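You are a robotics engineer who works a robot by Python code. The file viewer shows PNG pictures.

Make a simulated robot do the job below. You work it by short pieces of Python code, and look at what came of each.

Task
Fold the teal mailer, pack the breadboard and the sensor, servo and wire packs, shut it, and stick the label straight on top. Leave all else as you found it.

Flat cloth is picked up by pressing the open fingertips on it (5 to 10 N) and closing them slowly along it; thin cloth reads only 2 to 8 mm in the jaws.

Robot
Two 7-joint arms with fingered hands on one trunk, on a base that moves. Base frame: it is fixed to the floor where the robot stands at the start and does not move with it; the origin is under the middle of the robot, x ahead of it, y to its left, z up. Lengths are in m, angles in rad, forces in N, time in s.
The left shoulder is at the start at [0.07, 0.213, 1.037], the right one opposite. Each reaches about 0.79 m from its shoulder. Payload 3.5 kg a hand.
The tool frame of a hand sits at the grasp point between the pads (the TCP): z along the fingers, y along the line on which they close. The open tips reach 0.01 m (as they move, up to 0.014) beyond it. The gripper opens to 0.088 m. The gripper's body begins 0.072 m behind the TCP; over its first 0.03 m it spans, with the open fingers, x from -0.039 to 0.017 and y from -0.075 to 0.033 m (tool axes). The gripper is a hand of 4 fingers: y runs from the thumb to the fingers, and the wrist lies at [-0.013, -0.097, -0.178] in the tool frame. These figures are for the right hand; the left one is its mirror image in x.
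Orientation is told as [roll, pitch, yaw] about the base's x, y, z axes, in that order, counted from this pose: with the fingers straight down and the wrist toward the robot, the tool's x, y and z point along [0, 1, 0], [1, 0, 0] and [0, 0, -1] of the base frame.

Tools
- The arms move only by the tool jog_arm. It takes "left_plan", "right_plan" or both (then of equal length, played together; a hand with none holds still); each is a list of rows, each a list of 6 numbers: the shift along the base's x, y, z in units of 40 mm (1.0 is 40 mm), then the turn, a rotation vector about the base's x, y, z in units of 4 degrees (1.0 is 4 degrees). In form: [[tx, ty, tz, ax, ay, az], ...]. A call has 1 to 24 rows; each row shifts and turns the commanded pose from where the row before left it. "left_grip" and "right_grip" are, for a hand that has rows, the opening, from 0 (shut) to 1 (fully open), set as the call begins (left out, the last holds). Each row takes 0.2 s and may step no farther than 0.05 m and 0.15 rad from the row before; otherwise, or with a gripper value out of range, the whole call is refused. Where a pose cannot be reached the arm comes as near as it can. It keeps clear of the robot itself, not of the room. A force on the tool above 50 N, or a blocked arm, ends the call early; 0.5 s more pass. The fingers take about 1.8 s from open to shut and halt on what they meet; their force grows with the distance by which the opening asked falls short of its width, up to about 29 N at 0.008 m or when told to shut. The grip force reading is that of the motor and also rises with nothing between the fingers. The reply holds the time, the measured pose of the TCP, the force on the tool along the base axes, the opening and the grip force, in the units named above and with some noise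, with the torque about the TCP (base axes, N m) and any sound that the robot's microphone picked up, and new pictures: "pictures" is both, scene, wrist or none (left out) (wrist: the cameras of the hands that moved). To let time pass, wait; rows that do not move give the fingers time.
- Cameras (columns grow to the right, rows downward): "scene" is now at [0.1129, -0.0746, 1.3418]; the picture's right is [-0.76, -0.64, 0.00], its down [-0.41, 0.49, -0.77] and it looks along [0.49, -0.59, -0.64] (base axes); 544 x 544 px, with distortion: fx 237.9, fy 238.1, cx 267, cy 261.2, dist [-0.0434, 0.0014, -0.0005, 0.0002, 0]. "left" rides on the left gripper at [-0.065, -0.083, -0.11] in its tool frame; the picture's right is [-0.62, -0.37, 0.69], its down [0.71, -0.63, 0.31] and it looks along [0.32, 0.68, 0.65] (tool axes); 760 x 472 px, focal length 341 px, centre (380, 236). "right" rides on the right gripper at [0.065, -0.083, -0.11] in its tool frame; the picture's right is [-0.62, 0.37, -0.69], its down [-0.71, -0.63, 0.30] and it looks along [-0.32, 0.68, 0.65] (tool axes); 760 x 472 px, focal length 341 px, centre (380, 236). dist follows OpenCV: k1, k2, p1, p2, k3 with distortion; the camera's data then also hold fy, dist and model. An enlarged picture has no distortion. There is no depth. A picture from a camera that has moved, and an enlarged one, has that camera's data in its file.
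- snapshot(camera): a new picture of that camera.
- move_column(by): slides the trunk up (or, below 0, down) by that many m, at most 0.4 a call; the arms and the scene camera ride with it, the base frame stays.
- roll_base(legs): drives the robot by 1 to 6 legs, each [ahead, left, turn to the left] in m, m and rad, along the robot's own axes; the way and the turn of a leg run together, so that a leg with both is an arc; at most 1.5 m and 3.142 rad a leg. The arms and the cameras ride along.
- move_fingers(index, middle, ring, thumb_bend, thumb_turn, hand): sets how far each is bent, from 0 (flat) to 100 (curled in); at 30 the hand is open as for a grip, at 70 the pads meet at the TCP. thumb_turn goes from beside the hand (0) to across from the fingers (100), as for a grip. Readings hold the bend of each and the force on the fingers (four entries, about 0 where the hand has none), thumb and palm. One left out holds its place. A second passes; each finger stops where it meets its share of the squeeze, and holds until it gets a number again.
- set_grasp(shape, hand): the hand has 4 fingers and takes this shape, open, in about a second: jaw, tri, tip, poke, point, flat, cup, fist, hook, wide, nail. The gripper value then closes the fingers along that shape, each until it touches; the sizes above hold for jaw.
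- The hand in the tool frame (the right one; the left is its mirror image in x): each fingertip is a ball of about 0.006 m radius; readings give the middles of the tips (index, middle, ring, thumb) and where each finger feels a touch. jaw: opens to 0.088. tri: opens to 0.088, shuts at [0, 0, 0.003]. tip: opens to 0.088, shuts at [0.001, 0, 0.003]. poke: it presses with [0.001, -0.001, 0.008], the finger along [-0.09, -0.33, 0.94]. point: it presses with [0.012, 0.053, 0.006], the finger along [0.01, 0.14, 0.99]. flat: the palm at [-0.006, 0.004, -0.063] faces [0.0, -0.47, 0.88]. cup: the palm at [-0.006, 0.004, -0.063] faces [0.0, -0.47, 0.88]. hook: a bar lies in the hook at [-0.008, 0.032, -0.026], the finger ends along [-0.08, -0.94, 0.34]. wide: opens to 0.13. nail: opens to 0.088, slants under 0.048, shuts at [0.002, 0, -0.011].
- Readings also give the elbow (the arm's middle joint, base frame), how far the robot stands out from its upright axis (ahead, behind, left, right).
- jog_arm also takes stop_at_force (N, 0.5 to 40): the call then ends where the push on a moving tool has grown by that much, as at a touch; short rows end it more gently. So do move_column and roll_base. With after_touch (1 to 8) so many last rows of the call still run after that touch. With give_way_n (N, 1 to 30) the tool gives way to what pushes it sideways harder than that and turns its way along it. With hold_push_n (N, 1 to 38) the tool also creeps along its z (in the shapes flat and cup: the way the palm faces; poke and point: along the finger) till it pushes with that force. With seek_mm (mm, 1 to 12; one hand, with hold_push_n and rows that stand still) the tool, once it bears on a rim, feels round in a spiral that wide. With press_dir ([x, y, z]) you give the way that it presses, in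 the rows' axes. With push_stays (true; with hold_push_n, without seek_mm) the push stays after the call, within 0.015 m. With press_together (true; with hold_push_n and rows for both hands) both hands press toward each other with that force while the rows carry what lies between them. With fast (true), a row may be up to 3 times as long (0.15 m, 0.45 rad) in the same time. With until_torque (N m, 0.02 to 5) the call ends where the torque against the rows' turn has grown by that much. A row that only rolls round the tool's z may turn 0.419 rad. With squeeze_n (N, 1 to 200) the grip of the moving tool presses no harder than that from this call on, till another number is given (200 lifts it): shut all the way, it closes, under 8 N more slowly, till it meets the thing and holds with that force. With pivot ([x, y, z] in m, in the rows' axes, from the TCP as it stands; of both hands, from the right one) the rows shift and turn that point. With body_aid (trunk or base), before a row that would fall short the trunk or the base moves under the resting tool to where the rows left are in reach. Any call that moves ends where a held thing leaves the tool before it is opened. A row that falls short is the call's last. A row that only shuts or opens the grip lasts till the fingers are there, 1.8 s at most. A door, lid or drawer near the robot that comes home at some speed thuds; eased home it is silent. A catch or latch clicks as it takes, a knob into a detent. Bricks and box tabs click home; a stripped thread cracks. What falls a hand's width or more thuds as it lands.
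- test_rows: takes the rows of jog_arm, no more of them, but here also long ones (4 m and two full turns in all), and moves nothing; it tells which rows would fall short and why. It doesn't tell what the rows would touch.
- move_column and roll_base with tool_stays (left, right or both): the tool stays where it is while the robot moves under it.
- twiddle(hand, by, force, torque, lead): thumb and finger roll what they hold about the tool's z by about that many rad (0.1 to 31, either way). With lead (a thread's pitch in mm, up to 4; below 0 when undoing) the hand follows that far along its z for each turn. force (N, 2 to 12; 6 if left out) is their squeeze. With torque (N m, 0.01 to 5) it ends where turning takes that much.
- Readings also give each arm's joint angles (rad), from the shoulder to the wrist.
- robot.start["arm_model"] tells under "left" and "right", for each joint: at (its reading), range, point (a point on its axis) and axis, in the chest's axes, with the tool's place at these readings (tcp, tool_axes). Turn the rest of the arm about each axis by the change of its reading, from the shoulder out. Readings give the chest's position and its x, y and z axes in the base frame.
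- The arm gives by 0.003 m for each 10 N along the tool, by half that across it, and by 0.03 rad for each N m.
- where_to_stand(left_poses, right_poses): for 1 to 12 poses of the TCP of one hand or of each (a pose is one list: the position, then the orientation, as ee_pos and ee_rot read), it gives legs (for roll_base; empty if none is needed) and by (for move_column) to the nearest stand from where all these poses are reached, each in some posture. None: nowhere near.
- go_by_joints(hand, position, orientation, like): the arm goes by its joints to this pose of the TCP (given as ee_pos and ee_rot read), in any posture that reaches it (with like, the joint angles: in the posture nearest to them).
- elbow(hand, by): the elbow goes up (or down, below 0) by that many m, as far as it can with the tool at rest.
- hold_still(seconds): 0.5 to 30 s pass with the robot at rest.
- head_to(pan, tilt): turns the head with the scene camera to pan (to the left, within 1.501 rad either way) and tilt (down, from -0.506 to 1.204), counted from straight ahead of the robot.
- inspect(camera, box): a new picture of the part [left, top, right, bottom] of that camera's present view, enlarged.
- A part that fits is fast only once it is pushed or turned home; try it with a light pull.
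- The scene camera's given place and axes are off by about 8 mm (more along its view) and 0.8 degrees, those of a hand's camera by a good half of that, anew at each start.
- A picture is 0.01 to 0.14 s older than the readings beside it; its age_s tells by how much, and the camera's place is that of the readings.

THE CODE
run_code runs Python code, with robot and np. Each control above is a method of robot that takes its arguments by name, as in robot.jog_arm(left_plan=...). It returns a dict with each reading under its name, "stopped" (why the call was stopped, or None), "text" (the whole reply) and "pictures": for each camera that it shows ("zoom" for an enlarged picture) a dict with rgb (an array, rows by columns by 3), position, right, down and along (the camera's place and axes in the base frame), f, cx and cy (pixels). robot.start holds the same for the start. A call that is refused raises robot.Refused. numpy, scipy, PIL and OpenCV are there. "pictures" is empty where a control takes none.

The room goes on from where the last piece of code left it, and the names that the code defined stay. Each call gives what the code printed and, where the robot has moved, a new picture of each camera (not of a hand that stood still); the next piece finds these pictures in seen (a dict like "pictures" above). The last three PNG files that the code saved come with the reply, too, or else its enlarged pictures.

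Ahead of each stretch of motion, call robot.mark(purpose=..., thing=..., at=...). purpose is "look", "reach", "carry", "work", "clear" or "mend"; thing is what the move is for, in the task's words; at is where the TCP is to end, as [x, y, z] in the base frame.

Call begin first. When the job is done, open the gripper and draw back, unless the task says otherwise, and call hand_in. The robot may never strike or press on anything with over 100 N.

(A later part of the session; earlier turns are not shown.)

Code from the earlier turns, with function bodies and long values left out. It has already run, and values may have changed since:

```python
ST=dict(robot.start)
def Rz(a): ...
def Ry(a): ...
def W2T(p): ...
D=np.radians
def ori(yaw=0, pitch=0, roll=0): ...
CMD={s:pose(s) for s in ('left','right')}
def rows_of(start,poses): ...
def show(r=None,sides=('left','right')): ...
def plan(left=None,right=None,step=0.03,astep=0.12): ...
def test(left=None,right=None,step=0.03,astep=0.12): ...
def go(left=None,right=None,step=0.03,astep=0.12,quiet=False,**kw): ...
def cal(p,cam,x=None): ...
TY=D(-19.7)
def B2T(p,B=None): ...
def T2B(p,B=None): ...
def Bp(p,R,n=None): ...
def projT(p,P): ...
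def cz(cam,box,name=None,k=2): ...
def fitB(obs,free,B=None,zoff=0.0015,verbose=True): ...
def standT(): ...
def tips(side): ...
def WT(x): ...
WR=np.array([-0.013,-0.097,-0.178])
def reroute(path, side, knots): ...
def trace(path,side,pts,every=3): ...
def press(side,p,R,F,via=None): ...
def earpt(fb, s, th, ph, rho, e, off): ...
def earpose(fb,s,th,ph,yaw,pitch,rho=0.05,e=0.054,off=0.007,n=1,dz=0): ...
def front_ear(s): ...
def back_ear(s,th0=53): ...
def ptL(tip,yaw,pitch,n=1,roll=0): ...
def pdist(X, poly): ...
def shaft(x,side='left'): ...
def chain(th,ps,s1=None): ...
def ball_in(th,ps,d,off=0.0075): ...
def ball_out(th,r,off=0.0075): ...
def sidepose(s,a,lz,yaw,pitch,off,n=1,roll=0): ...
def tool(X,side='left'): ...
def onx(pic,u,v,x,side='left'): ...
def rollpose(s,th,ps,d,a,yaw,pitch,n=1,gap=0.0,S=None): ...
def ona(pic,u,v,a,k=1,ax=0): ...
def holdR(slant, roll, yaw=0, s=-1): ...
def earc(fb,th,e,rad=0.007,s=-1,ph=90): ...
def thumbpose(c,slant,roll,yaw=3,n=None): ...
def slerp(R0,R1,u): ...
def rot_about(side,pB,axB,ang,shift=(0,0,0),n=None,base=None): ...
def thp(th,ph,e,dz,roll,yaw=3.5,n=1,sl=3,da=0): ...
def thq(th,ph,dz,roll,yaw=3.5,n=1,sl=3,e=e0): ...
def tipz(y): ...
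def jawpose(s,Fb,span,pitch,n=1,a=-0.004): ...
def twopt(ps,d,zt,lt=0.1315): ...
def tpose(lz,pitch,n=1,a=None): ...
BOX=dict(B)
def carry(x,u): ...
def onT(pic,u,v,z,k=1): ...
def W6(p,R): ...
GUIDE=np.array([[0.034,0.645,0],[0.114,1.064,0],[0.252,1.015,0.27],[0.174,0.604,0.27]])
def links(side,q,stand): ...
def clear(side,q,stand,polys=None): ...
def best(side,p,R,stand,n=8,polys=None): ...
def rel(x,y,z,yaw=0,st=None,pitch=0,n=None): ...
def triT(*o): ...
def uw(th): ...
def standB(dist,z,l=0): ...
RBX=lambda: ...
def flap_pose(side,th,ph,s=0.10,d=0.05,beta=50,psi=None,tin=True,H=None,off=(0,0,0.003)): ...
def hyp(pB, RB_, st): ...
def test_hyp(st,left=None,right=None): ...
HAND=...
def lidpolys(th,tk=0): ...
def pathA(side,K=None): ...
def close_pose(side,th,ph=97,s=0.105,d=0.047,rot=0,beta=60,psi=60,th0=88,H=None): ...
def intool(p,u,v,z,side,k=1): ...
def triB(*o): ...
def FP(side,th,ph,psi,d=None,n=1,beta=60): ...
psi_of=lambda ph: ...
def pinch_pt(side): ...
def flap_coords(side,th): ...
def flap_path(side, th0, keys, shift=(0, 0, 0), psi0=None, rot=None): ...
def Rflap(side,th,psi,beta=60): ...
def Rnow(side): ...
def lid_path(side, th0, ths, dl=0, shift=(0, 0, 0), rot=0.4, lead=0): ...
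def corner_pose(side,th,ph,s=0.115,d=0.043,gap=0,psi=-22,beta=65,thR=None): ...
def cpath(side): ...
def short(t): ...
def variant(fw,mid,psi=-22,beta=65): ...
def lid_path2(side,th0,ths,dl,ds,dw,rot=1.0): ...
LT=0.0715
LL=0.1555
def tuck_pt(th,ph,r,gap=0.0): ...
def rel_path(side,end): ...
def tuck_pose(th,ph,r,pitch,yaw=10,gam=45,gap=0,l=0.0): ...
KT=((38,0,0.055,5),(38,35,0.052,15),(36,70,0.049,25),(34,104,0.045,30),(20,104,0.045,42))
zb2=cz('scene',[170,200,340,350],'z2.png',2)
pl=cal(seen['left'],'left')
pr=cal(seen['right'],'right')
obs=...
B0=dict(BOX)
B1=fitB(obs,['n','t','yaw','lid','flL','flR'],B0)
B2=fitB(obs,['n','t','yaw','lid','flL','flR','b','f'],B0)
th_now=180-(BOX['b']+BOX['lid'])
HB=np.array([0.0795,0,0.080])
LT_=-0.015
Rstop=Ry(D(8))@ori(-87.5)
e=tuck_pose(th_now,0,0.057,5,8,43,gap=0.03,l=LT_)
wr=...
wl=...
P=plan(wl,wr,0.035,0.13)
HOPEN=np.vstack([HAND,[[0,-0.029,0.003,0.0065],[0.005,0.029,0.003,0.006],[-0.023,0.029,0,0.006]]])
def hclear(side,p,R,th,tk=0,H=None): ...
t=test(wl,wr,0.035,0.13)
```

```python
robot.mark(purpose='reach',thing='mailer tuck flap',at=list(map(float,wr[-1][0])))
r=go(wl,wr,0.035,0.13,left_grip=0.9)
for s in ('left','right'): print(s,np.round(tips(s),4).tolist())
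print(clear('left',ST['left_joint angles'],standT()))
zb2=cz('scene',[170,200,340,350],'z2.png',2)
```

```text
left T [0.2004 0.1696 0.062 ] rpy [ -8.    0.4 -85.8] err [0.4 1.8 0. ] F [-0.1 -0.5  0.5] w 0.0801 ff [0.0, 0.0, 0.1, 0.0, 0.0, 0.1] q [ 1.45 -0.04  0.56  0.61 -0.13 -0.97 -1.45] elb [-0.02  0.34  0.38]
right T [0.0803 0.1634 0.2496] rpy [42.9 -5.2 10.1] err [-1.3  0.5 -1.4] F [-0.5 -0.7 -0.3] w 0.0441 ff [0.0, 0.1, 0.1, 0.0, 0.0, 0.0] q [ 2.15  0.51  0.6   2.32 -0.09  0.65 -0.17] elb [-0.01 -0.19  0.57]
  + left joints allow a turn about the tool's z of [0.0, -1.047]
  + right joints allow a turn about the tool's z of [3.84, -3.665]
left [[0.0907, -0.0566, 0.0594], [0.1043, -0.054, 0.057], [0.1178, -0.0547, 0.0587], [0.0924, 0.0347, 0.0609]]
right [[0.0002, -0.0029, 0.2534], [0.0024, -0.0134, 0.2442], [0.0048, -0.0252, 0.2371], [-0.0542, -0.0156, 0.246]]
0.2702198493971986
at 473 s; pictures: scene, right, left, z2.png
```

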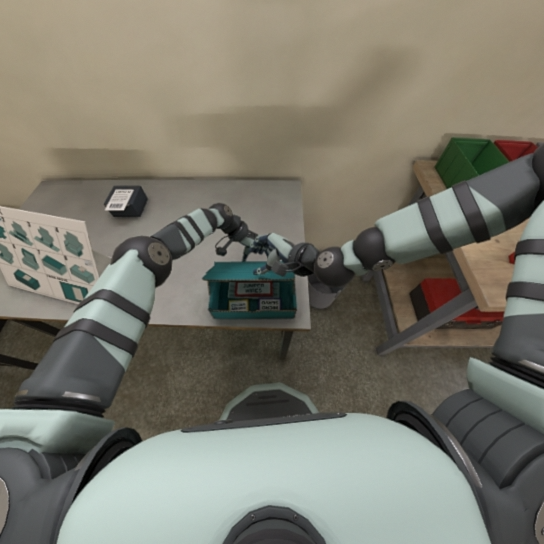

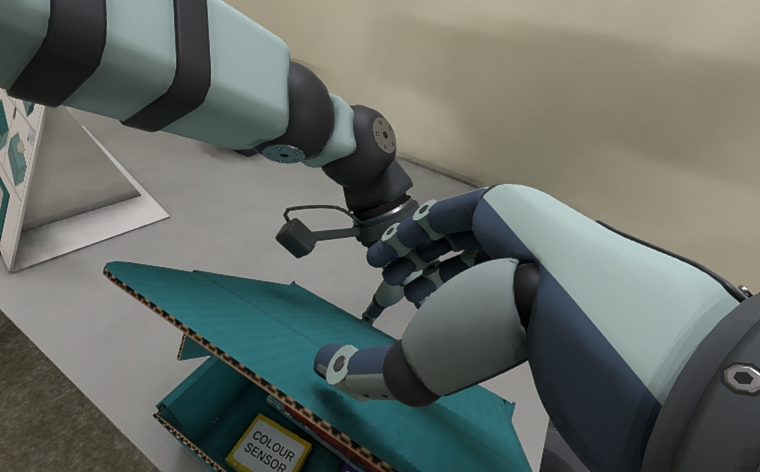

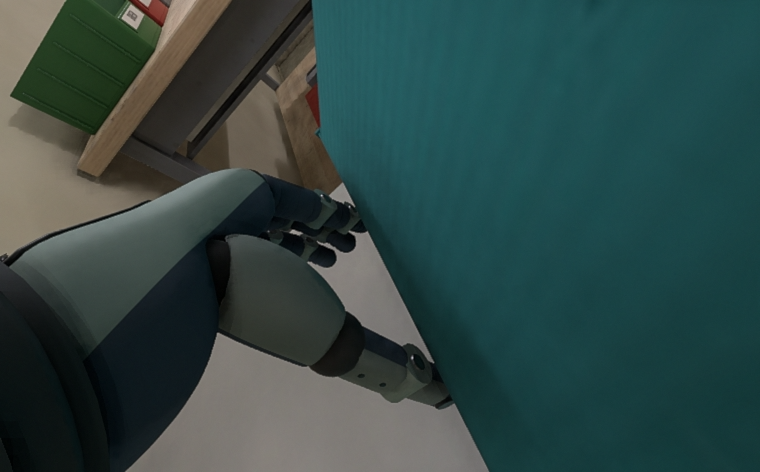

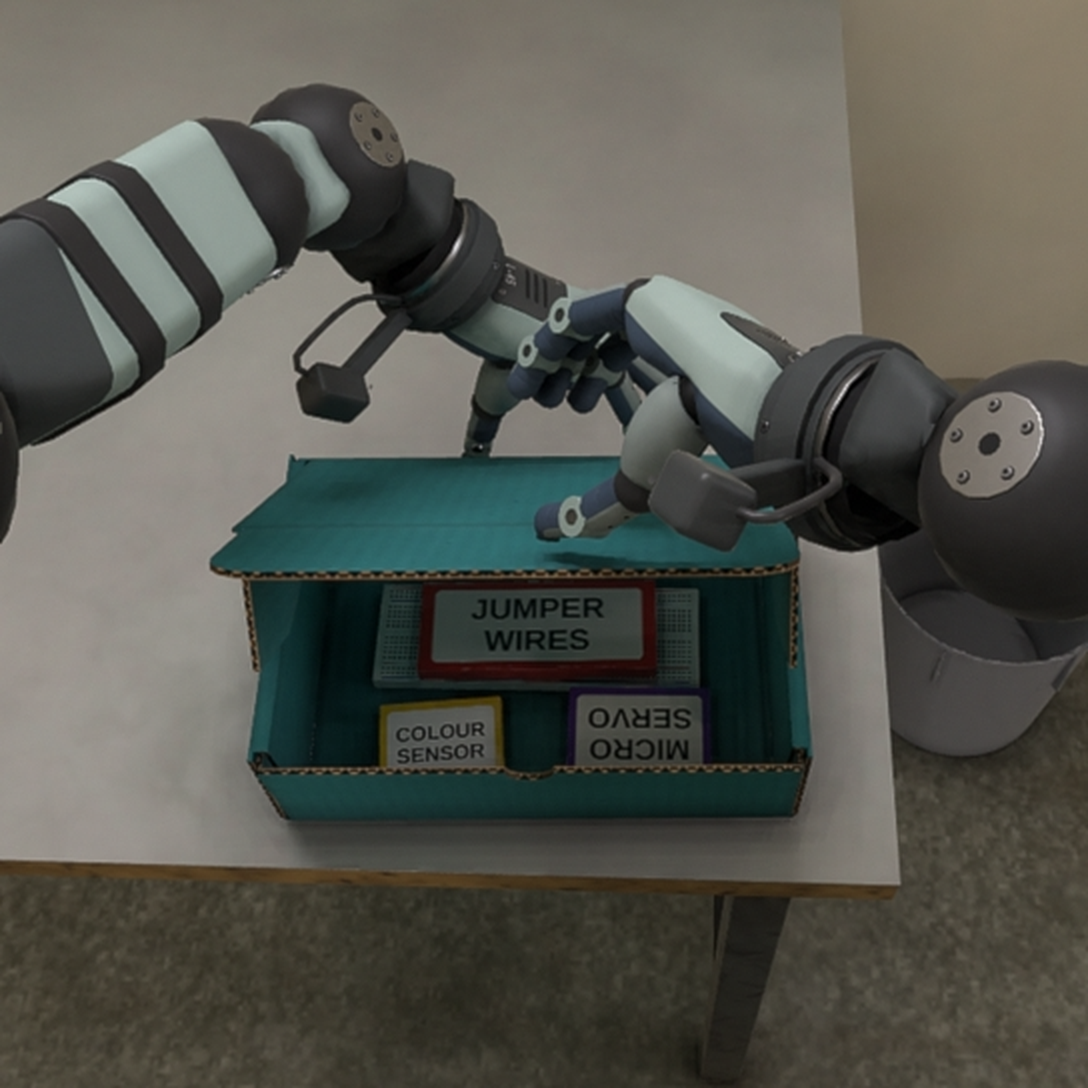

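```python
from scipy.optimize import brentq
FT=np.array(ST['right_fingertips']);TH=FT[3].copy();print(FT)
def fgap(p,R,th):
    w=uw(th)[1];return min(-(p+R@t-HB)@w-0.0075 for t in FT[:3])
def fpitch(th,ph,r,g=0.0): return brentq(lambda pt: fgap(*tuck_pose(th,ph,r,pt,8,43,l=LT_),th)-g,-10,75)
for th in (47,35,20): print(th,fpitch(th,107,0.047))
KT=[(th_now,ph,float(np.interp(ph,[0,107],[0.057,0.048])),float(np.interp(ph,[0,107],[5,fpitch(th_now,107,0.048,0.002)]))) for ph in (0,8,16,25,34,43,52,61,70,79,88,97,107)]
P=[tuck_pose(*k,8,43,l=LT_) for k in KT]
for k,(p,R) in zip(KT,P): print(np.round(k,3),np.round(p+R@TH,3),round(fgap(p,R,k[0]),3),hclear('right',p,R,k[0],k[1],HOPEN[[0,1,3,4,5,6,7,8,9,11,12]]))
P2=[tuck_pose(th,107,0.047,fpitch(th,107,0.047),8,43,l=LT_) for th in (40,33,26,20)]
t=test(right=[Bp(*x,1) for x in P+P2])
if 'every row' in t['text']:
    robot.mark(purpose='work',thing='mailer tuck flap',at=list(map(float,Bp(*P[-1])[0])))
    r=go(right=[Bp(*x,1) for x in P[:8]],stop_at_force=9);show(None,('left',))
    zb2=cz('scene',[170,200,340,350],'z2.png',2)
```

```text
[[ 0.005   0.0279  0.0029]
 [-0.0091  0.0277  0.0024]
 [-0.0227  0.0278 -0.0006]
 [-0.0001 -0.0282  0.0013]]
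Traceback (most recent call last):
  File "code202", line 6, in <module>
    for th in (47,35,20): print(th,fpitch(th,107,0.047))
                                   ~~~~~~^^^^^^^^^^^^^^
  File "code202", line 5, in fpitch
    def fpitch(th,ph,r,g=0.0): return brentq(lambda pt: fgap(*tuck_pose(th,ph,r,pt,8,43,l=LT_),th)-g,-10,75)
                                      ~~~~~~^^^^^^^^^^^^^^^^^^^^^^^^^^^^^^^^^^^^^^^^^^^^^^^^^^^^^^^^^^^^^^^^
ValueError: f(a) and f(b) must have different signs
at 473 s; pictures: none, as the robot has not moved
```

```python
FT=np.array([[0.005,0.038,0.003],[-0.009,0.038,0.003],[-0.023,0.038,0],[0,-0.0385,0.0012]]);TH=FT[3].copy()
for th in (47,35,20): print(th,fpitch(th,107,0.047))
def mkT():
    KT=[(th_now,ph,float(np.interp(ph,[0,107],[0.057,0.048])),float(np.interp(ph,[0,107],[3,fpitch(th_now,107,0.048,0.002)]))) for ph in (0,8,16,25,34,43,52,61,70,79,88,97,107)]
    return KT,[tuck_pose(*k,8,43,l=LT_) for k in KT]
KT,P=mkT()
HO=np.array([[0.005,0.045,-0.035,0.01],[-0.023,0.045,-0.035,0.01],[-0.008,0.005,-0.075,0.03],[0,-0.042,-0.016,0.009],[0,-0.04,-0.05,0.018],[-0.01,-0.035,-0.095,0.035],[-0.012,-0.065,-0.13,0.04],[0.065,-0.083,-0.11,0.025],[-0.023,0.038,0,0.006]])
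for k,(p,R) in zip(KT,P): print(np.round(k,3),np.round(p+R@TH,3),round(fgap(p,R,k[0]),3),hclear('right',p,R,k[0],k[1],HO))
P2=[tuck_pose(th,107,0.047,fpitch(th,107,0.047),8,43,l=LT_) for th in (40,33,26,20)]
t=test(right=[Bp(*x,1) for x in P+P2])
```

```text
47 7.2130803398479
35 19.480286221490612
20 34.86222042294165
[47.111  0.     0.057  3.   ] [-0.06  -0.015  0.241] 0.05 (0.005, 3)
[47.111  8.     0.056  3.536] [-0.065 -0.015  0.235] 0.043 (0.006, 3)
[47.111 16.     0.056  4.071] [-0.07  -0.015  0.229] 0.036 (0.008, 3)
[47.111 25.     0.055  4.674] [-0.074 -0.015  0.222] 0.028 (0.009, 3)
[47.111 34.     0.054  5.276] [-0.077 -0.015  0.214] 0.021 (0.01, 3)
[47.111 43.     0.053  5.879] [-0.079 -0.015  0.205] 0.015 (0.01, 3)
[47.111 52.     0.053  6.482] [-0.079 -0.015  0.197] 0.01 (0.011, 3)
[47.111 61.     0.052  7.084] [-0.078 -0.015  0.189] 0.005 (0.007, 8)
[47.111 70.     0.051  7.687] [-0.076 -0.015  0.181] 0.002 (0.004, 8)
[47.111 79.     0.05   8.289] [-0.073 -0.015  0.174] 0.0 (0.002, 8)
[47.111 88.     0.05   8.892] [-0.069 -0.015  0.167] -0.0 (-0.0, 2)
[47.111 97.     0.049  9.495] [-0.064 -0.015  0.161] 0.0 (-0.005, 2)
[ 47.111 107.      0.048  10.164] [-0.057 -0.015  0.156] 0.002 (-0.008, 2)
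TEST {'right': 17} every row is in reach
right fingertips at the last pose, as now bent (base frame): [[0.307, -0.825, 0.905], [0.311, -0.836, 0.897], [0.313, -0.849, 0.891], [0.263, -0.822, 0.871]]
at 473 s; pictures: scene
```

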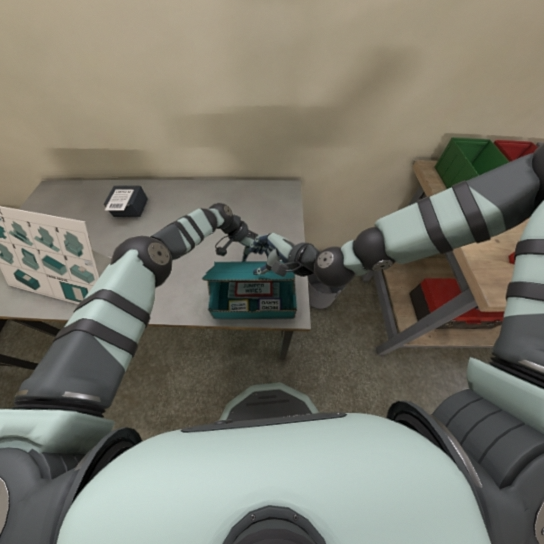

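```python
def setopen(o):
    global FT,TH
    h=o/2+0.006;FT=np.array([[0.005,h,0.003],[-0.009,h,0.003],[-0.023,h,0],[0,-h-0.0003,0.0013]]);TH=FT[3].copy()
def palmgap(p,R,th):
    c=HB+LL*uw(th)[0];X=(c+np.outer(np.linspace(-0.11,0.11,111),[0,1,0])-p)@R;X=X[(X[:,0]>-0.036)&(X[:,0]<0.015)]
    return round(float((-0.47*(X[:,1]-0.004)+0.88*(X[:,2]+0.063)).min()-0.002),4),np.round(X[X[:,2].argmin()],3).tolist()
def fpitch(th,ph,r,g=0.0):
    f=lambda pt: fgap(*tuck_pose(th,ph,r,pt,YW,GM,l=LT_),th)-g
    for a in np.arange(-15,70,5.):
        if f(a)<0<=f(a+5): return brentq(f,a,a+5)
for o,r_,YW,GM in ((0.064,0.047,8,43),(0.056,0.043,8,43),(0.056,0.043,15,35),(0.052,0.042,15,35),(0.052,0.040,10,40),(0.056,0.043,20,30)):
    setopen(o);pt=[fpitch(th,107,r_) for th in (47,35,21)]
    if None in pt: print(o,r_,'no');continue
    Q=[tuck_pose(47,ph,0.052,3+(pt[0]-3)*ph/107,YW,GM,l=LT_) for ph in (0,30,60,85)]+[tuck_pose(th,107,r_,p_,YW,GM,l=LT_) for th,p_ in zip((47,35,21),pt)]
    print(o,r_,YW,GM,np.round(pt,1),palmgap(*Q[3],47),palmgap(*Q[4],47),'u',np.round([(Q[4][0]+Q[4][1]@t-HB)@uw(47)[0] for t in FT],3),short(robot.test_rows(right_plan=rows_of(CMD['right'],[Bp(*x) for x in Q]))['text'])[:110])
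```

```text
0.064 0.047 8 43 [ 7.3 19.6 34. ] (0.0008, [-0.035, 0.001, -0.062]) (-0.0069, [-0.035, -0.015, -0.079]) u [0.107 0.098 0.091 0.149] every row is in reach
0.056 0.043 8 43 [10.3 22.6 37. ] (0.0006, [-0.035, 0.006, -0.059]) (-0.0033, [-0.035, -0.011, -0.072]) u [0.116 0.107 0.1   0.15 ] every row is in reach
0.056 0.043 15 35 [ 7.8 20.3 34.9] (0.0106, [-0.036, -0.0, -0.051]) (0.0098, [-0.035, -0.018, -0.061]) u [0.114 0.106 0.099 0.15 ] every row is in reach
0.052 0.042 15 35 [10.6 23.1 37.8] (0.0111, [-0.035, 0.003, -0.049]) (0.0096, [-0.035, -0.015, -0.06]) u [0.12  0.111 0.104 0.15 ] every row is in reach
0.052 0.04 10 40 [ 9.9 22.3 36.9] (0.0034, [-0.036, 0.006, -0.056]) (0.0047, [-0.035, -0.012, -0.064]) u [0.119 0.11  0.103 0.151] every row is in reach
0.056 0.043 20 30 [ 7.5 19.  33.6] (0.0167, [-0.036, -0.003, -0.045]) (0.0161, [-0.035, -0.022, -0.056]) u [0.115 0.107 0.1   0.15 ] every row is in reach
at 473 s; pictures: scene
```

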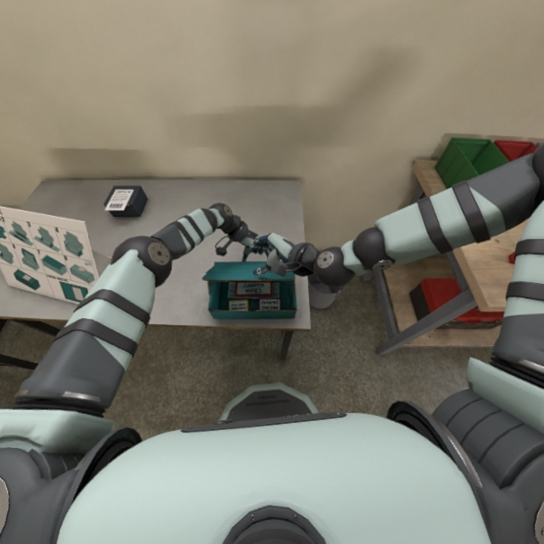

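```python
setopen(0.056);YW,GM=18,33
def mkT(th,phs):
    KT=[]
    for ph in phs:
        r_=float(np.interp(ph,[0,107],[0.056,0.043]));pt=float(np.interp(ph,[0,107],[3,fpitch(th,107,0.043,0.002)]));q=fpitch(th,ph,r_,0.002)
        KT.append((th,ph,r_,max(pt,q if q is not None else -99)))
    return KT,[tuck_pose(*k,YW,GM,l=LT_) for k in KT]
KT,P=mkT(th_now,(0,8,16,25,34,43,52,61,70,79,88,97,107))
for k,(p,R) in zip(KT,P): print(np.round(k,3),np.round(p+R@TH,3),round(fgap(p,R,k[0]),3),palmgap(p,R,k[0])[0])
pre=tuck_pose(th_now,0,0.056,3,YW,GM,gap=0.006,l=LT_)
w=[Bp(*pre,3)]+[Bp(*x,1) for x in P[:8]]
t=test(right=w)
if 'every row' in t['text']:
    robot.mark(purpose='work',thing='mailer tuck flap',at=list(map(float,Bp(*P[-1])[0])))
    r=go(right=w,right_grip=0.056/0.088,stop_at_force=9);show(None,('left',));print(ST['right_fingertips'])
    zb2=cz('scene',[170,200,340,350],'z2.png',2)
```

```text
[47.111  0.     0.056  3.   ] [-0.059 -0.015  0.24 ] 0.047 0.0892
[47.111  8.     0.055  3.508] [-0.064 -0.015  0.234] 0.04 0.0817
[47.111 16.     0.054  4.016] [-0.069 -0.015  0.228] 0.033 0.0743
[47.111 25.     0.053  4.588] [-0.073 -0.015  0.221] 0.025 0.0656
[47.111 34.     0.052  5.16 ] [-0.075 -0.015  0.213] 0.019 0.0572
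[47.111 43.     0.051  5.731] [-0.076 -0.015  0.205] 0.013 0.0494
[47.111 52.     0.05   6.303] [-0.076 -0.015  0.197] 0.008 0.0415
[47.111 61.     0.049  6.875] [-0.075 -0.015  0.19 ] 0.004 0.0344
[47.111 70.     0.047  8.154] [-0.073 -0.015  0.182] 0.002 0.0291
[47.111 79.     0.046 10.887] [-0.07  -0.015  0.176] 0.002 0.0242
[47.111 88.     0.045 12.138] [-0.065 -0.015  0.17 ] 0.002 0.0195
[47.111 97.     0.044 11.83 ] [-0.061 -0.015  0.165] 0.002 0.0154
[ 47.111 107.      0.043   9.797] [-0.054 -0.015  0.16 ] 0.002 0.0124
TEST {'right': 11} every row is in reach
right fingertips at the last pose, as now bent (base frame): [[0.317, -0.816, 0.977], [0.318, -0.828, 0.969], [0.318, -0.841, 0.964], [0.261, -0.821, 0.968]]
right T [0.062  0.1691 0.1925] rpy [33.1 -6.8 19.9] err [-1.6 -0.9 -2.2] F [ 0.7 -0.4  0.3] w 0.054 ff [0.1, 0.0, 0.1, 0.0, 0.6, 0.0] q [ 2.02  0.41  0.58  2.26 -0.13  0.68 -0.4 ] elb [ 0.01 -0.17  0.54]
  + right_touch [None, None, None, [-0.0048, -0.0371, 0.009]]
  + right joints allow a turn about the tool's z of [4.014, -3.316]
left T [0.2001 0.1695 0.0615] rpy [ -8.1   0.4 -85.8] err [ 0.1  1.7 -0.5] F [-0.1 -0.3 -0.3] w 0.0801 ff [0.1, 0.0, 0.0, 0.1, 0.1, 0.0] q [ 1.44 -0.05  0.56  0.6  -0.13 -0.97 -1.45] elb [-0.02  0.33  0.38]
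[[0.0047, 0.0337, 0.0031], [-0.0082, 0.0331, 0.0028], [-0.023, 0.034, 0.0002], [0.0001, -0.0352, 0.002]]
at 476 s; pictures: scene, right, z2.png
```

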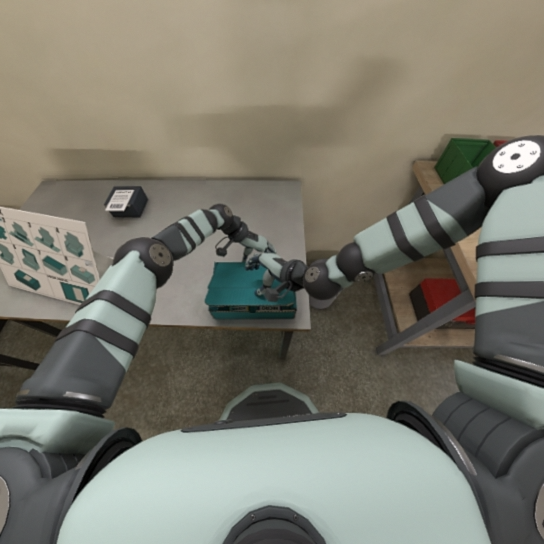

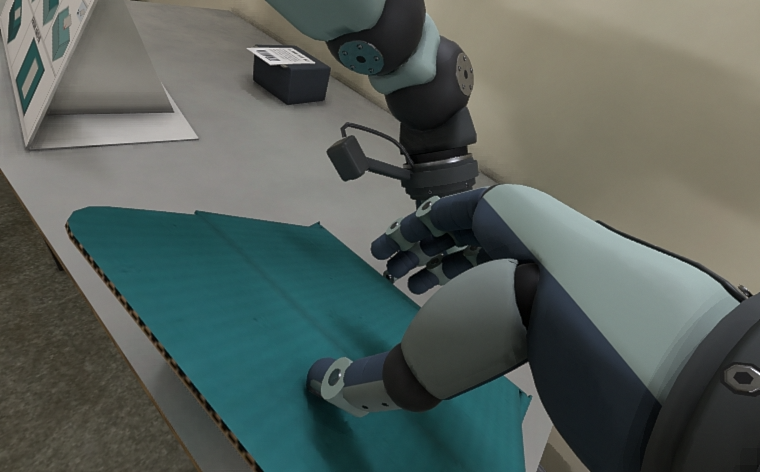

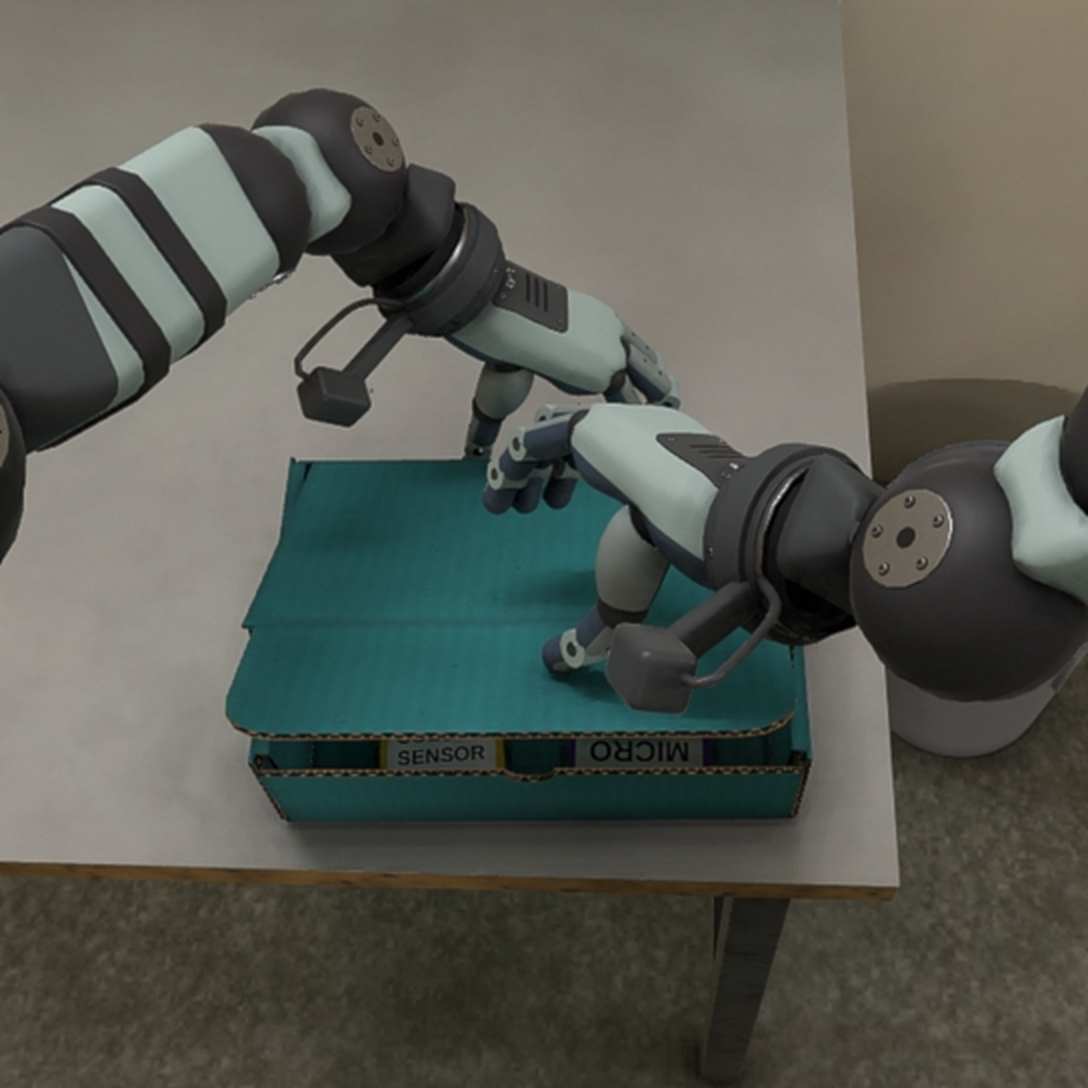

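```python
pr=cal(seen['right'],'right')
print('lid corner',triB((pr,1,195,211),(zb2,2,243,626)));print('thumb',tips('right')[3])
x=T2B(ona(zb2,400/2,737/2,0)) if False else None
def edge_pt(th,ph,r=LT): 
    u,w=uw(th);return HB+LL*u+r*(np.cos(D(ph))*u+np.sin(D(ph))*w)
for th in (30,31,32):
    for ph in (0,5,10): print(th,ph,np.round(projT(zb2,B2T(edge_pt(th,ph)+[0,0.05,0]))*2),np.round(projT(pr,B2T(edge_pt(th,ph)+[0,0.05,0]))),np.round(projT(zb2,B2T(edge_pt(th,0,0)+[0,0.1128,0]))*2))
GV=np.array([-0.002,-0.001,0.006])
def groove_pose(th,ph,pitch,l=-0.02,back=0,yaw=0):
    R=ori(yaw,pitch);return edge_pt(th,ph)+[0,l,0]-R@(GV+[0,0,back]),R
def standB2(a,l,hd,z=0.445):
    p=B2T([a,l,0]);return (p[0],p[1],BOX['yaw']+hd,z)
s0=standT();print(T2B([s0[0],s0[1],0]),s0[2]-BOX['yaw'])
for a,l,hd in ((-0.50,0.06,-20),(-0.53,0.02,-25),(-0.55,0.0,-35),(-0.52,0.08,-30),(-0.56,-0.04,-30)):
    st=standB2(a,l,hd)
    for pe in (60,75):
        G=[groove_pose(45,0,45,back=0.03),groove_pose(45,0,48)]+[groove_pose(th,ph,48+(pe-48)*ph/103) for th,ph in ((43,20),(42,40),(41,60),(40,80),(40,103))]
        print((a,l,hd),pe,short(test_hyp(st,right=G,left=[(T2B(W2T(CMD['left'][0])),Rnow('left'))]*len(G)))[:260])
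```

```text
lid corner (array([-0.0516,  0.1133,  0.1602]), array([0.0008, 0.0008]))
thumb [-0.0779 -0.0157  0.1867]
30 0 [[371. 743.]] [[109. 306.]] [[245. 635.]]
30 5 [[373. 756.]] [[103. 319.]] [[245. 635.]]
30 10 [[374. 768.]] [[ 99. 332.]] [[245. 635.]]
31 0 [[370. 734.]] [[114. 297.]] [[244. 629.]]
31 5 [[372. 748.]] [[107. 311.]] [[244. 629.]]
31 10 [[373. 760.]] [[102. 324.]] [[244. 629.]]
32 0 [[369. 726.]] [[119. 288.]] [[243. 623.]]
32 5 [[371. 739.]] [[112. 302.]] [[243. 623.]]
32 10 [[373. 752.]] [[106. 315.]] [[243. 623.]]
[-0.4596 -0.0498  0.    ] 4.7119730732722624
(-0.5, 0.06, -20) 60 right hand would fall short: row 5, 6 (row 5: joint 6 at its end (1 is at the shoulder); short by 0.017 m and 0.035 rad; another posture of the arm reaches the last pose;
(-0.5, 0.06, -20) 75 right hand would fall short: row 4, 5, 6, 7 (row 4: joint 6 at its end (1 is at the shoulder); short by 0.022 m and 0.07 rad; another posture of the arm reaches the last 
(-0.53, 0.02, -25) 60 right hand would fall short: row 7 (row 7: joint 2 at its end (1 is at the shoulder); short by 0.01 m and 0.017 rad; the last pose is in reach with the trunk moved by -0.
(-0.53, 0.02, -25) 75 right hand would fall short: row 6, 7 (row 6: joint 2, 6 at its end (1 is at the shoulder); short by 0.026 m and 0.087 rad; another posture of the arm reaches the last po
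(-0.55, 0.0, -35) 60 right hand would fall short: row 3, 4, 5, 6, 7 (row 3: joint 2 at its end (1 is at the shoulder); short by 0.006 m and 0.0 rad; the last pose is in reach with the trunk m
(-0.55, 0.0, -35) 75 right hand would fall short: row 3, 4, 5, 6, 7 (row 3: joint 2 at its end (1 is at the shoulder); short by 0.018 m and 0.052 rad; the last pose is in reach with the trunk
(-0.52, 0.08, -30) 60 every row is in reach
(-0.52, 0.08, -30) 75 right hand would fall short: row 6, 7 (row 6: joint 2, 6 at its end (1 is at the shoulder); short by 0.023 m and 0.087 rad; another posture of the arm reaches the last po
(-0.56, -0.04, -30) 60 right hand would fall short: row 4, 5, 6, 7 (row 4: joint 2 at its end (1 is at the shoulder); short by 0.03 m and 0.035 rad; the last pose is in reach with the trunk mov
(-0.56, -0.04, -30) 75 right hand would fall short: row 3, 4, 5, 6, 7 (row 3: joint 2 at its end (1 is at the shoulder); short by 0.014 m and 0.035 rad; the last pose is in reach with the trunk
at 476 s; pictures: scene
```

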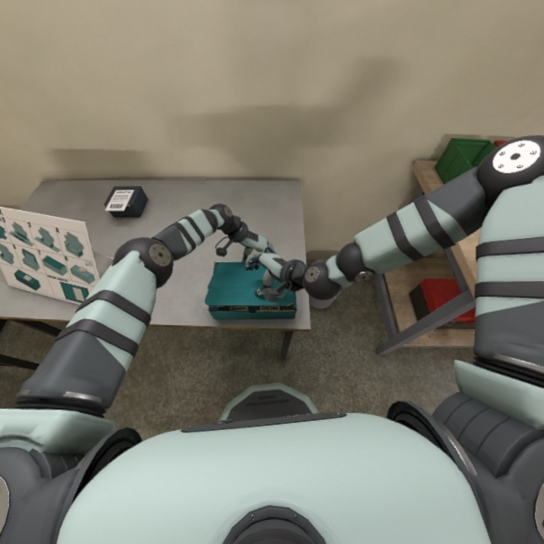

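```python
def side_pose(th,ph,psi,r=0.048,l=-0.086,beta=80,out=0,thR=None):
    u,w=uw(th if thR is None else thR);e2=np.cos(D(psi))*u+np.sin(D(psi))*w;n2=np.sin(D(psi))*u-np.cos(D(psi))*w
    z=np.sin(D(beta))*np.array([0,1.,0])-np.cos(D(beta))*e2;R=np.stack([np.cross(n2,z),n2,z],1)
    return edge_pt(th,ph,r)+[0,l,0]-R@(np.array([0,-0.002,0.003])+[0,0,out]),R
p0=T2B(W2T(CMD['right'][0]));R0=Rnow('right')
for beta in (80,65):
    pre=side_pose(45,2,4,beta=beta,out=0.06)
    A=[(p0+[0.015,0,0.03],R0),(p0+[0.015,-0.03,0.07],R0),(np.array([-0.04,-0.14,0.26]),slerp(R0,pre[1],0.55)),pre]
    F=[side_pose(45,ph,ps,beta=beta) for ph,ps in ((2,4),(20,22),(45,40),(68,56),(88,72))]
    print(beta,[np.round(p+R@WR,3).tolist() for p,R in F])
    print(short(robot.test_rows(right_plan=rows_of(CMD['right'],[Bp(*x) for x in A+F]))['text']))
```

```text
80 [[-0.142, -0.267, 0.163], [-0.128, -0.267, 0.13], [-0.105, -0.267, 0.097], [-0.075, -0.267, 0.074], [-0.039, -0.267, 0.064]]
every row is in reach
65 [[-0.177, -0.256, 0.193], [-0.171, -0.256, 0.148], [-0.151, -0.256, 0.101], [-0.12, -0.256, 0.066], [-0.08, -0.256, 0.043]]
every row is in reach
at 476 s; pictures: scene
```

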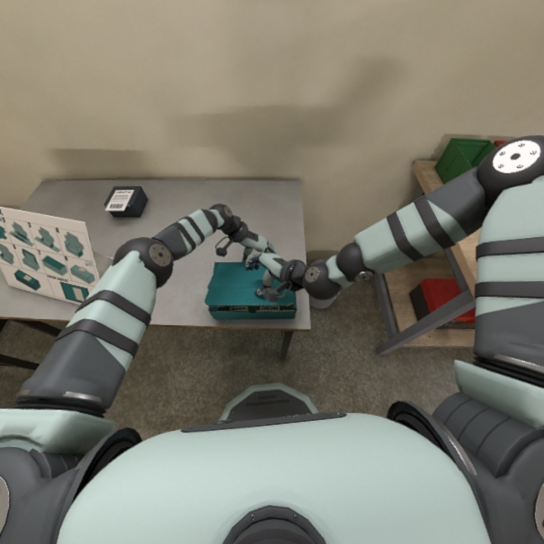

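```python
pre=side_pose(44,2,4,beta=82,out=0.065)
A=[(p0+[0.015,0,0.03],R0),(p0+[0.018,-0.035,0.068],R0),(np.array([-0.04,-0.15,0.255]),slerp(R0,pre[1],0.55)),pre]
wr=[Bp(*x) for x in A];wl=[Bp([0.0935,-0.04,0.062],Rstop)]
print([hclear('right',T2B(W2T(x[0])),Rz(-TY-D(BOX['yaw']))@x[1],44,2,np.vstack([HO,[[0,-0.034,0.002,0.0065]]])) for x in plan(right=wr)['right']])
t=test(wl,wr,0.03,0.13)
if 'every row' in t['text']:
    robot.mark(purpose='mend',thing='mailer tuck flap',at=list(map(float,Bp(*side_pose(44,2,4))[0])))
    r=go(wl,wr,0.03,0.13)
    zb2=cz('scene',[170,200,340,350],'z2.png',2)
    print(np.round(tips('left'),4),np.round(tips('right'),4))
```

```text
[(-0.004, 3), (-0.002, 9), (0.013, 9), (0.028, 9), (0.023, 9), (0.019, 9), (0.015, 9), (0.025, 9), (0.043, 9), (0.041, 9), (0.041, 9), (0.044, 9), (0.048, 9)]
TEST {'left': 13, 'right': 13} every row is in reach
left fingertips at the last pose, as now bent (base frame): [[0.393, -0.939, 0.839], [0.406, -0.942, 0.836], [0.42, -0.946, 0.838], [0.422, -0.852, 0.84]]
right fingertips at the last pose, as now bent (base frame): [[0.233, -0.956, 1.036], [0.242, -0.961, 1.027], [0.251, -0.969, 1.018], [0.194, -0.945, 0.98]]
left T [0.201  0.1396 0.0616] rpy [ -7.9   0.4 -85.7] err [-0.  -0.2 -0.4] F [ 1.  -0.5 -0.4] w 0.0801 ff [0.0, 0.0, 0.0, 0.1, 0.0, 0.0] q [ 1.41 -0.12  0.57  0.52 -0.1  -0.99 -1.43] elb [-0.02  0.31  0.37]
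right T [0.035  0.0205 0.226 ] rpy [ 81.9 -50.1   2.1] err [-2.4 -0.4 -1.8] F [-0.4 -1.1 -1.3] w 0.056 ff [0.0, 0.0, 0.0, 0.0, 0.0, 0.0] q [ 1.11  0.98  0.68  1.87 -1.46 -0.47 -1.23] elb [-0.09 -0.31  0.35]
  + left joints allow a turn about the tool's z of [0.0, -2.094]
  + right joints allow a turn about the tool's z of [5.061, -2.269]
[[ 0.0903 -0.0865  0.059 ]
 [ 0.1039 -0.084   0.0567]
 [ 0.1174 -0.0846  0.0583]
 [ 0.0919  0.0047  0.0605]] [[-0.0581 -0.1499  0.2546]
 [-0.0487 -0.152   0.2459]
 [-0.0371 -0.1566  0.2375]
 [-0.098  -0.1511  0.1986]]
at 479 s; pictures: scene, right, left, z2.png
```

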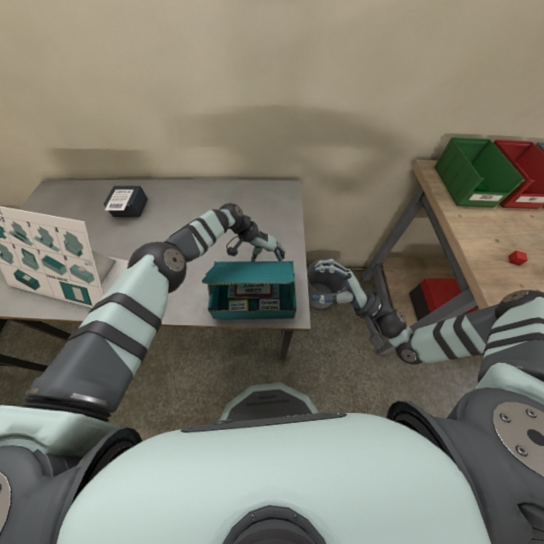

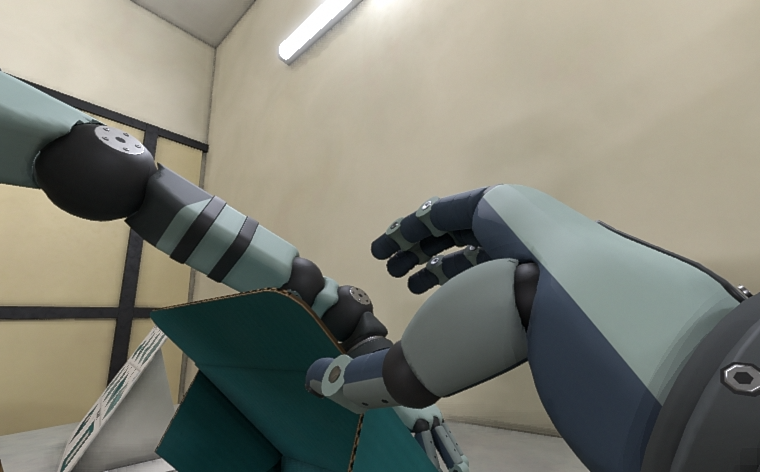

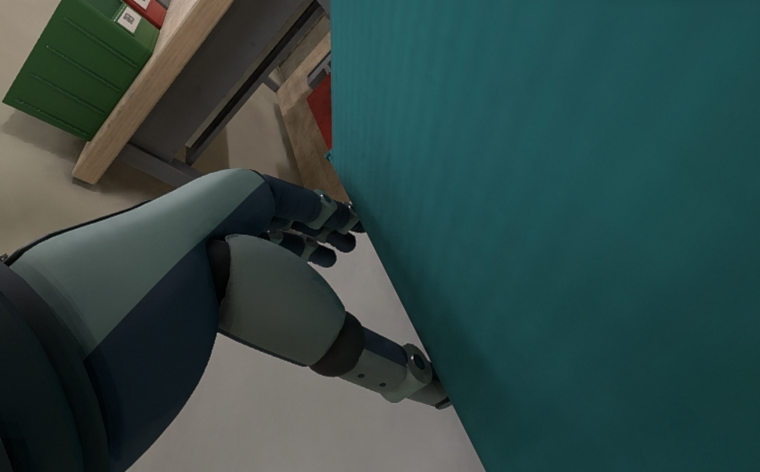

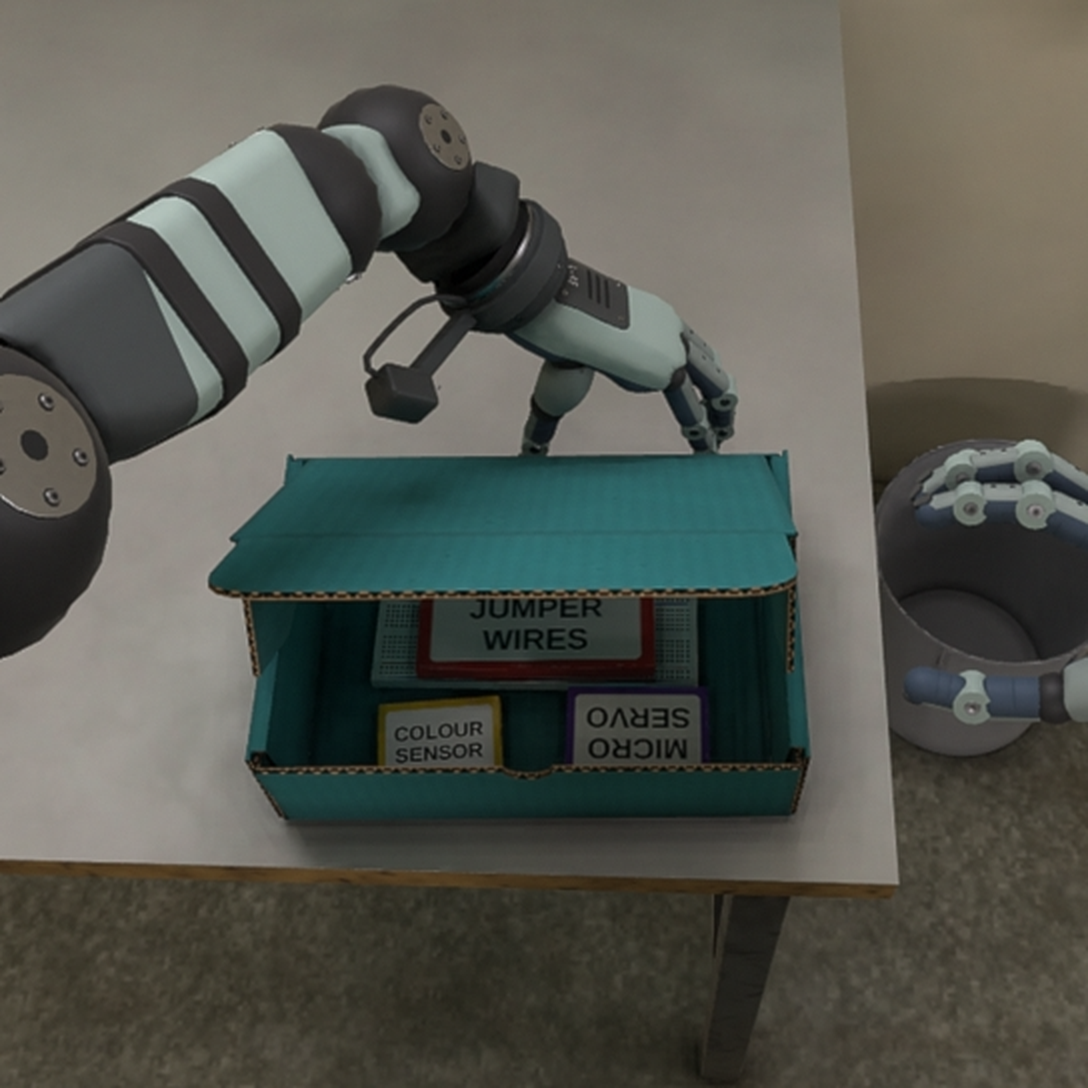

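```python
pr=cal(seen['right'],'right')
c=triB((pr,1,199,370),(zb2,2,230,540));print(c,np.degrees(np.arctan2(c[0][2]-HB[2],HB[0]-c[0][0])))
for th in (44.5,45.5):
    for ph in (0,3): print(th,ph,np.round(projT(zb2,B2T(edge_pt(th,ph)+[0,0.05,0]))*2),np.round(projT(pr,B2T(edge_pt(th,ph)+[0,0.088,0]))),np.round(projT(zb2,B2T(edge_pt(th,0,0)+[0,0.1128,0]))*2))
th_now=45.3
w=[Bp(*side_pose(th_now,1,3,beta=82,out=0.03)),Bp(*side_pose(th_now,1,3,beta=82),3)]
F=[Bp(*side_pose(th_now,ph,ps,beta=82)) for ph,ps in ((10,14),(20,23),(32,32),(45,41),(57,49),(68,57),(78,65),(88,73))]
t=test(right=w+F)
if 'every row' in t['text']:
    r=go(right=w,right_grip=0.25)
    print(np.round([[(x-edge_pt(th_now,1,0))@v for v in (*uw(th_now-1),[0,1,0])] for x in tips('right')],4))
```

```text
(array([-0.0251,  0.116 ,  0.1819]), array([0.0006, 0.0006])) 44.25089690084443
44.5 0 [[357. 598.]] [[151. 310.]] [[232. 544.]]
44.5 3 [[358. 608.]] [[147. 313.]] [[232. 544.]]
45.5 0 [[357. 588.]] [[155. 306.]] [[232. 537.]]
45.5 3 [[357. 598.]] [[151. 310.]] [[232. 537.]]
TEST {'right': 21} every row is in reach
right fingertips at the last pose, as now bent (base frame): [[0.223, -0.885, 0.967], [0.234, -0.891, 0.973], [0.244, -0.899, 0.979], [0.258, -0.897, 0.908]]
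right T [0.0449 0.0865 0.2251] rpy [ 81.9 -47.6   2.1] err [-1.1  0.9 -0.7] F [-0.2 -0.6 -0.7] w 0.0212 ff [0.0, 0.0, 0.0, 0.0, 0.0, 0.1] q [ 0.98  0.91  0.95  1.91 -1.23 -0.36 -1.35] elb [-0.08 -0.29  0.32]
  + right joints allow a turn about the tool's z of [5.061, -2.269]
[[ 0.0535 -0.015  -0.0847]
 [ 0.0399 -0.0168 -0.0871]
 [ 0.027  -0.0178 -0.0914]
 [ 0.0481  0.0128 -0.0864]]
at 481 s; pictures: scene, right
```

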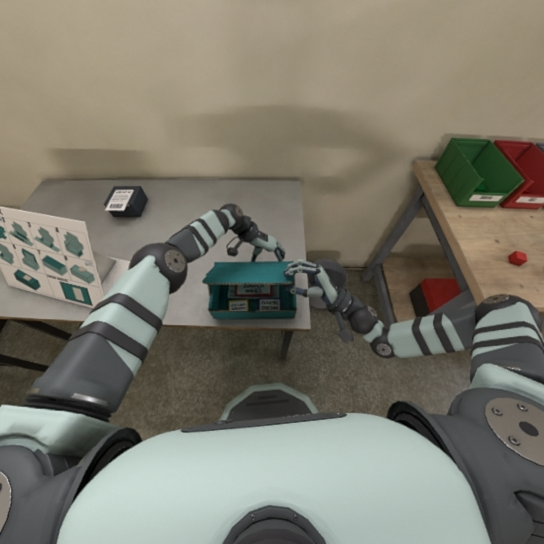

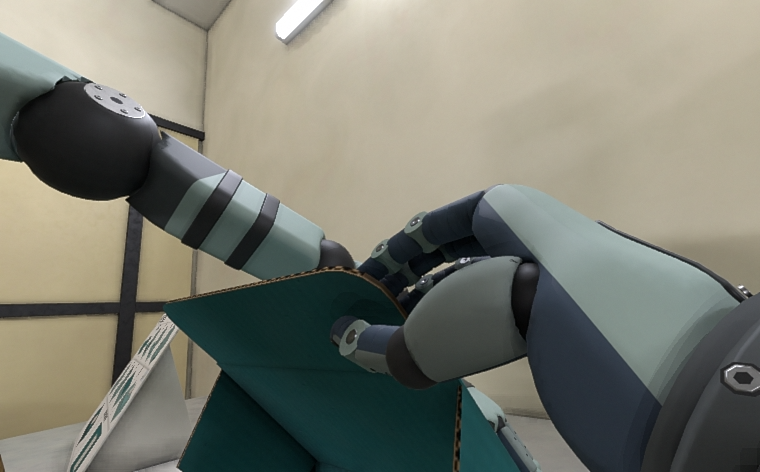

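```python
def SF(ph,ps):
    p,R=side_pose(th_now,ph,ps,beta=82);return Bp(p+[0.005*min(1,ph/45),0,0],R,1)
F1=[SF(ph,ps) for ph,ps in ((3,8),(8,15),(15,22),(22,29),(30,36),(38,42),(45,48))]
F2=[SF(ph,ps) for ph,ps in ((52,54),(59,60),(66,66),(73,71),(80,76),(87,81))]
t=test(right=F1+F2)
if 'every row' in t['text']:
    robot.mark(purpose='work',thing='mailer tuck flap',at=list(map(float,F2[-1][0])))
    r=go(right=[CMD['right']+(5,)],right_grip=0,squeeze_n=16)
    r=go(right=F1,stop_at_force=12);show(None,('left',))
    zb2=cz('scene',[170,200,340,350],'z2.png',2)
```

```text
TEST {'right': 13} every row is in reach
right fingertips at the last pose, as now bent (base frame): [[0.235, -0.889, 0.948], [0.244, -0.894, 0.958], [0.252, -0.902, 0.966], [0.254, -0.897, 0.928]]
right T [0.0439 0.0857 0.2269] rpy [ 81.9 -47.7   2. ] err [-2.1  0.1  1.1] F [-0.5  0.8  2.1] w 0.0 ff [9.6, 3.8, 2.4, 0.0, 15.0, 0.0] q [ 0.98  0.91  0.95  1.91 -1.23 -0.36 -1.35] elb [-0.08 -0.29  0.32]
  + left_mean force [0.12, -0.16, 0.09]
  + right_mean force [0.07, -0.21, 0.6]
  + right_touch [[0.003, -0.0005, 0.0029], [-0.0088, -0.0011, 0.0031], [-0.0229, -0.0011, 0.0006], [0.0003, -0.0038, 0.0015]]
  + right joints allow a turn about the tool's z of [5.061, -2.269]
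right T [0.0319 0.0839 0.1923] rpy [-103.4  -87.4 -172.5] err [-4.  -1.4 -0.5] F [-8.5 -1.1  6.4] w 0.0 ff [15.9, 1.9, 0.0, 0.1, 16.4, 0.1] q [ 0.56  0.71  1.53  1.41 -1.26 -1.07 -1.65] elb [-0.12 -0.25  0.24]
  + left_touch [[-0.0069, 0.0451, 0.0029], None, None, [-0.0045, -0.0462, 0.0036]]
  + right_touch [[0.0077, 0.0051, 0.0043], [-0.0072, -0.0033, 0.0026], None, [0.0031, -0.0011, 0.0019]]
  + right joints allow a turn about the tool's z of [5.934, -1.571]
left T [0.2007 0.1412 0.061 ] rpy [ -7.7   0.3 -85.2] err [-0.3  1.4 -1. ] F [ 6.5  1.2 -1.2] w 0.0777 ff [5.5, 0.0, 0.1, 0.0, 1.0, 0.0] q [ 1.4  -0.12  0.57  0.49 -0.1  -0.99 -1.43] elb [-0.02  0.31  0.37]
at 485 s; pictures: scene, right, z2.png
```

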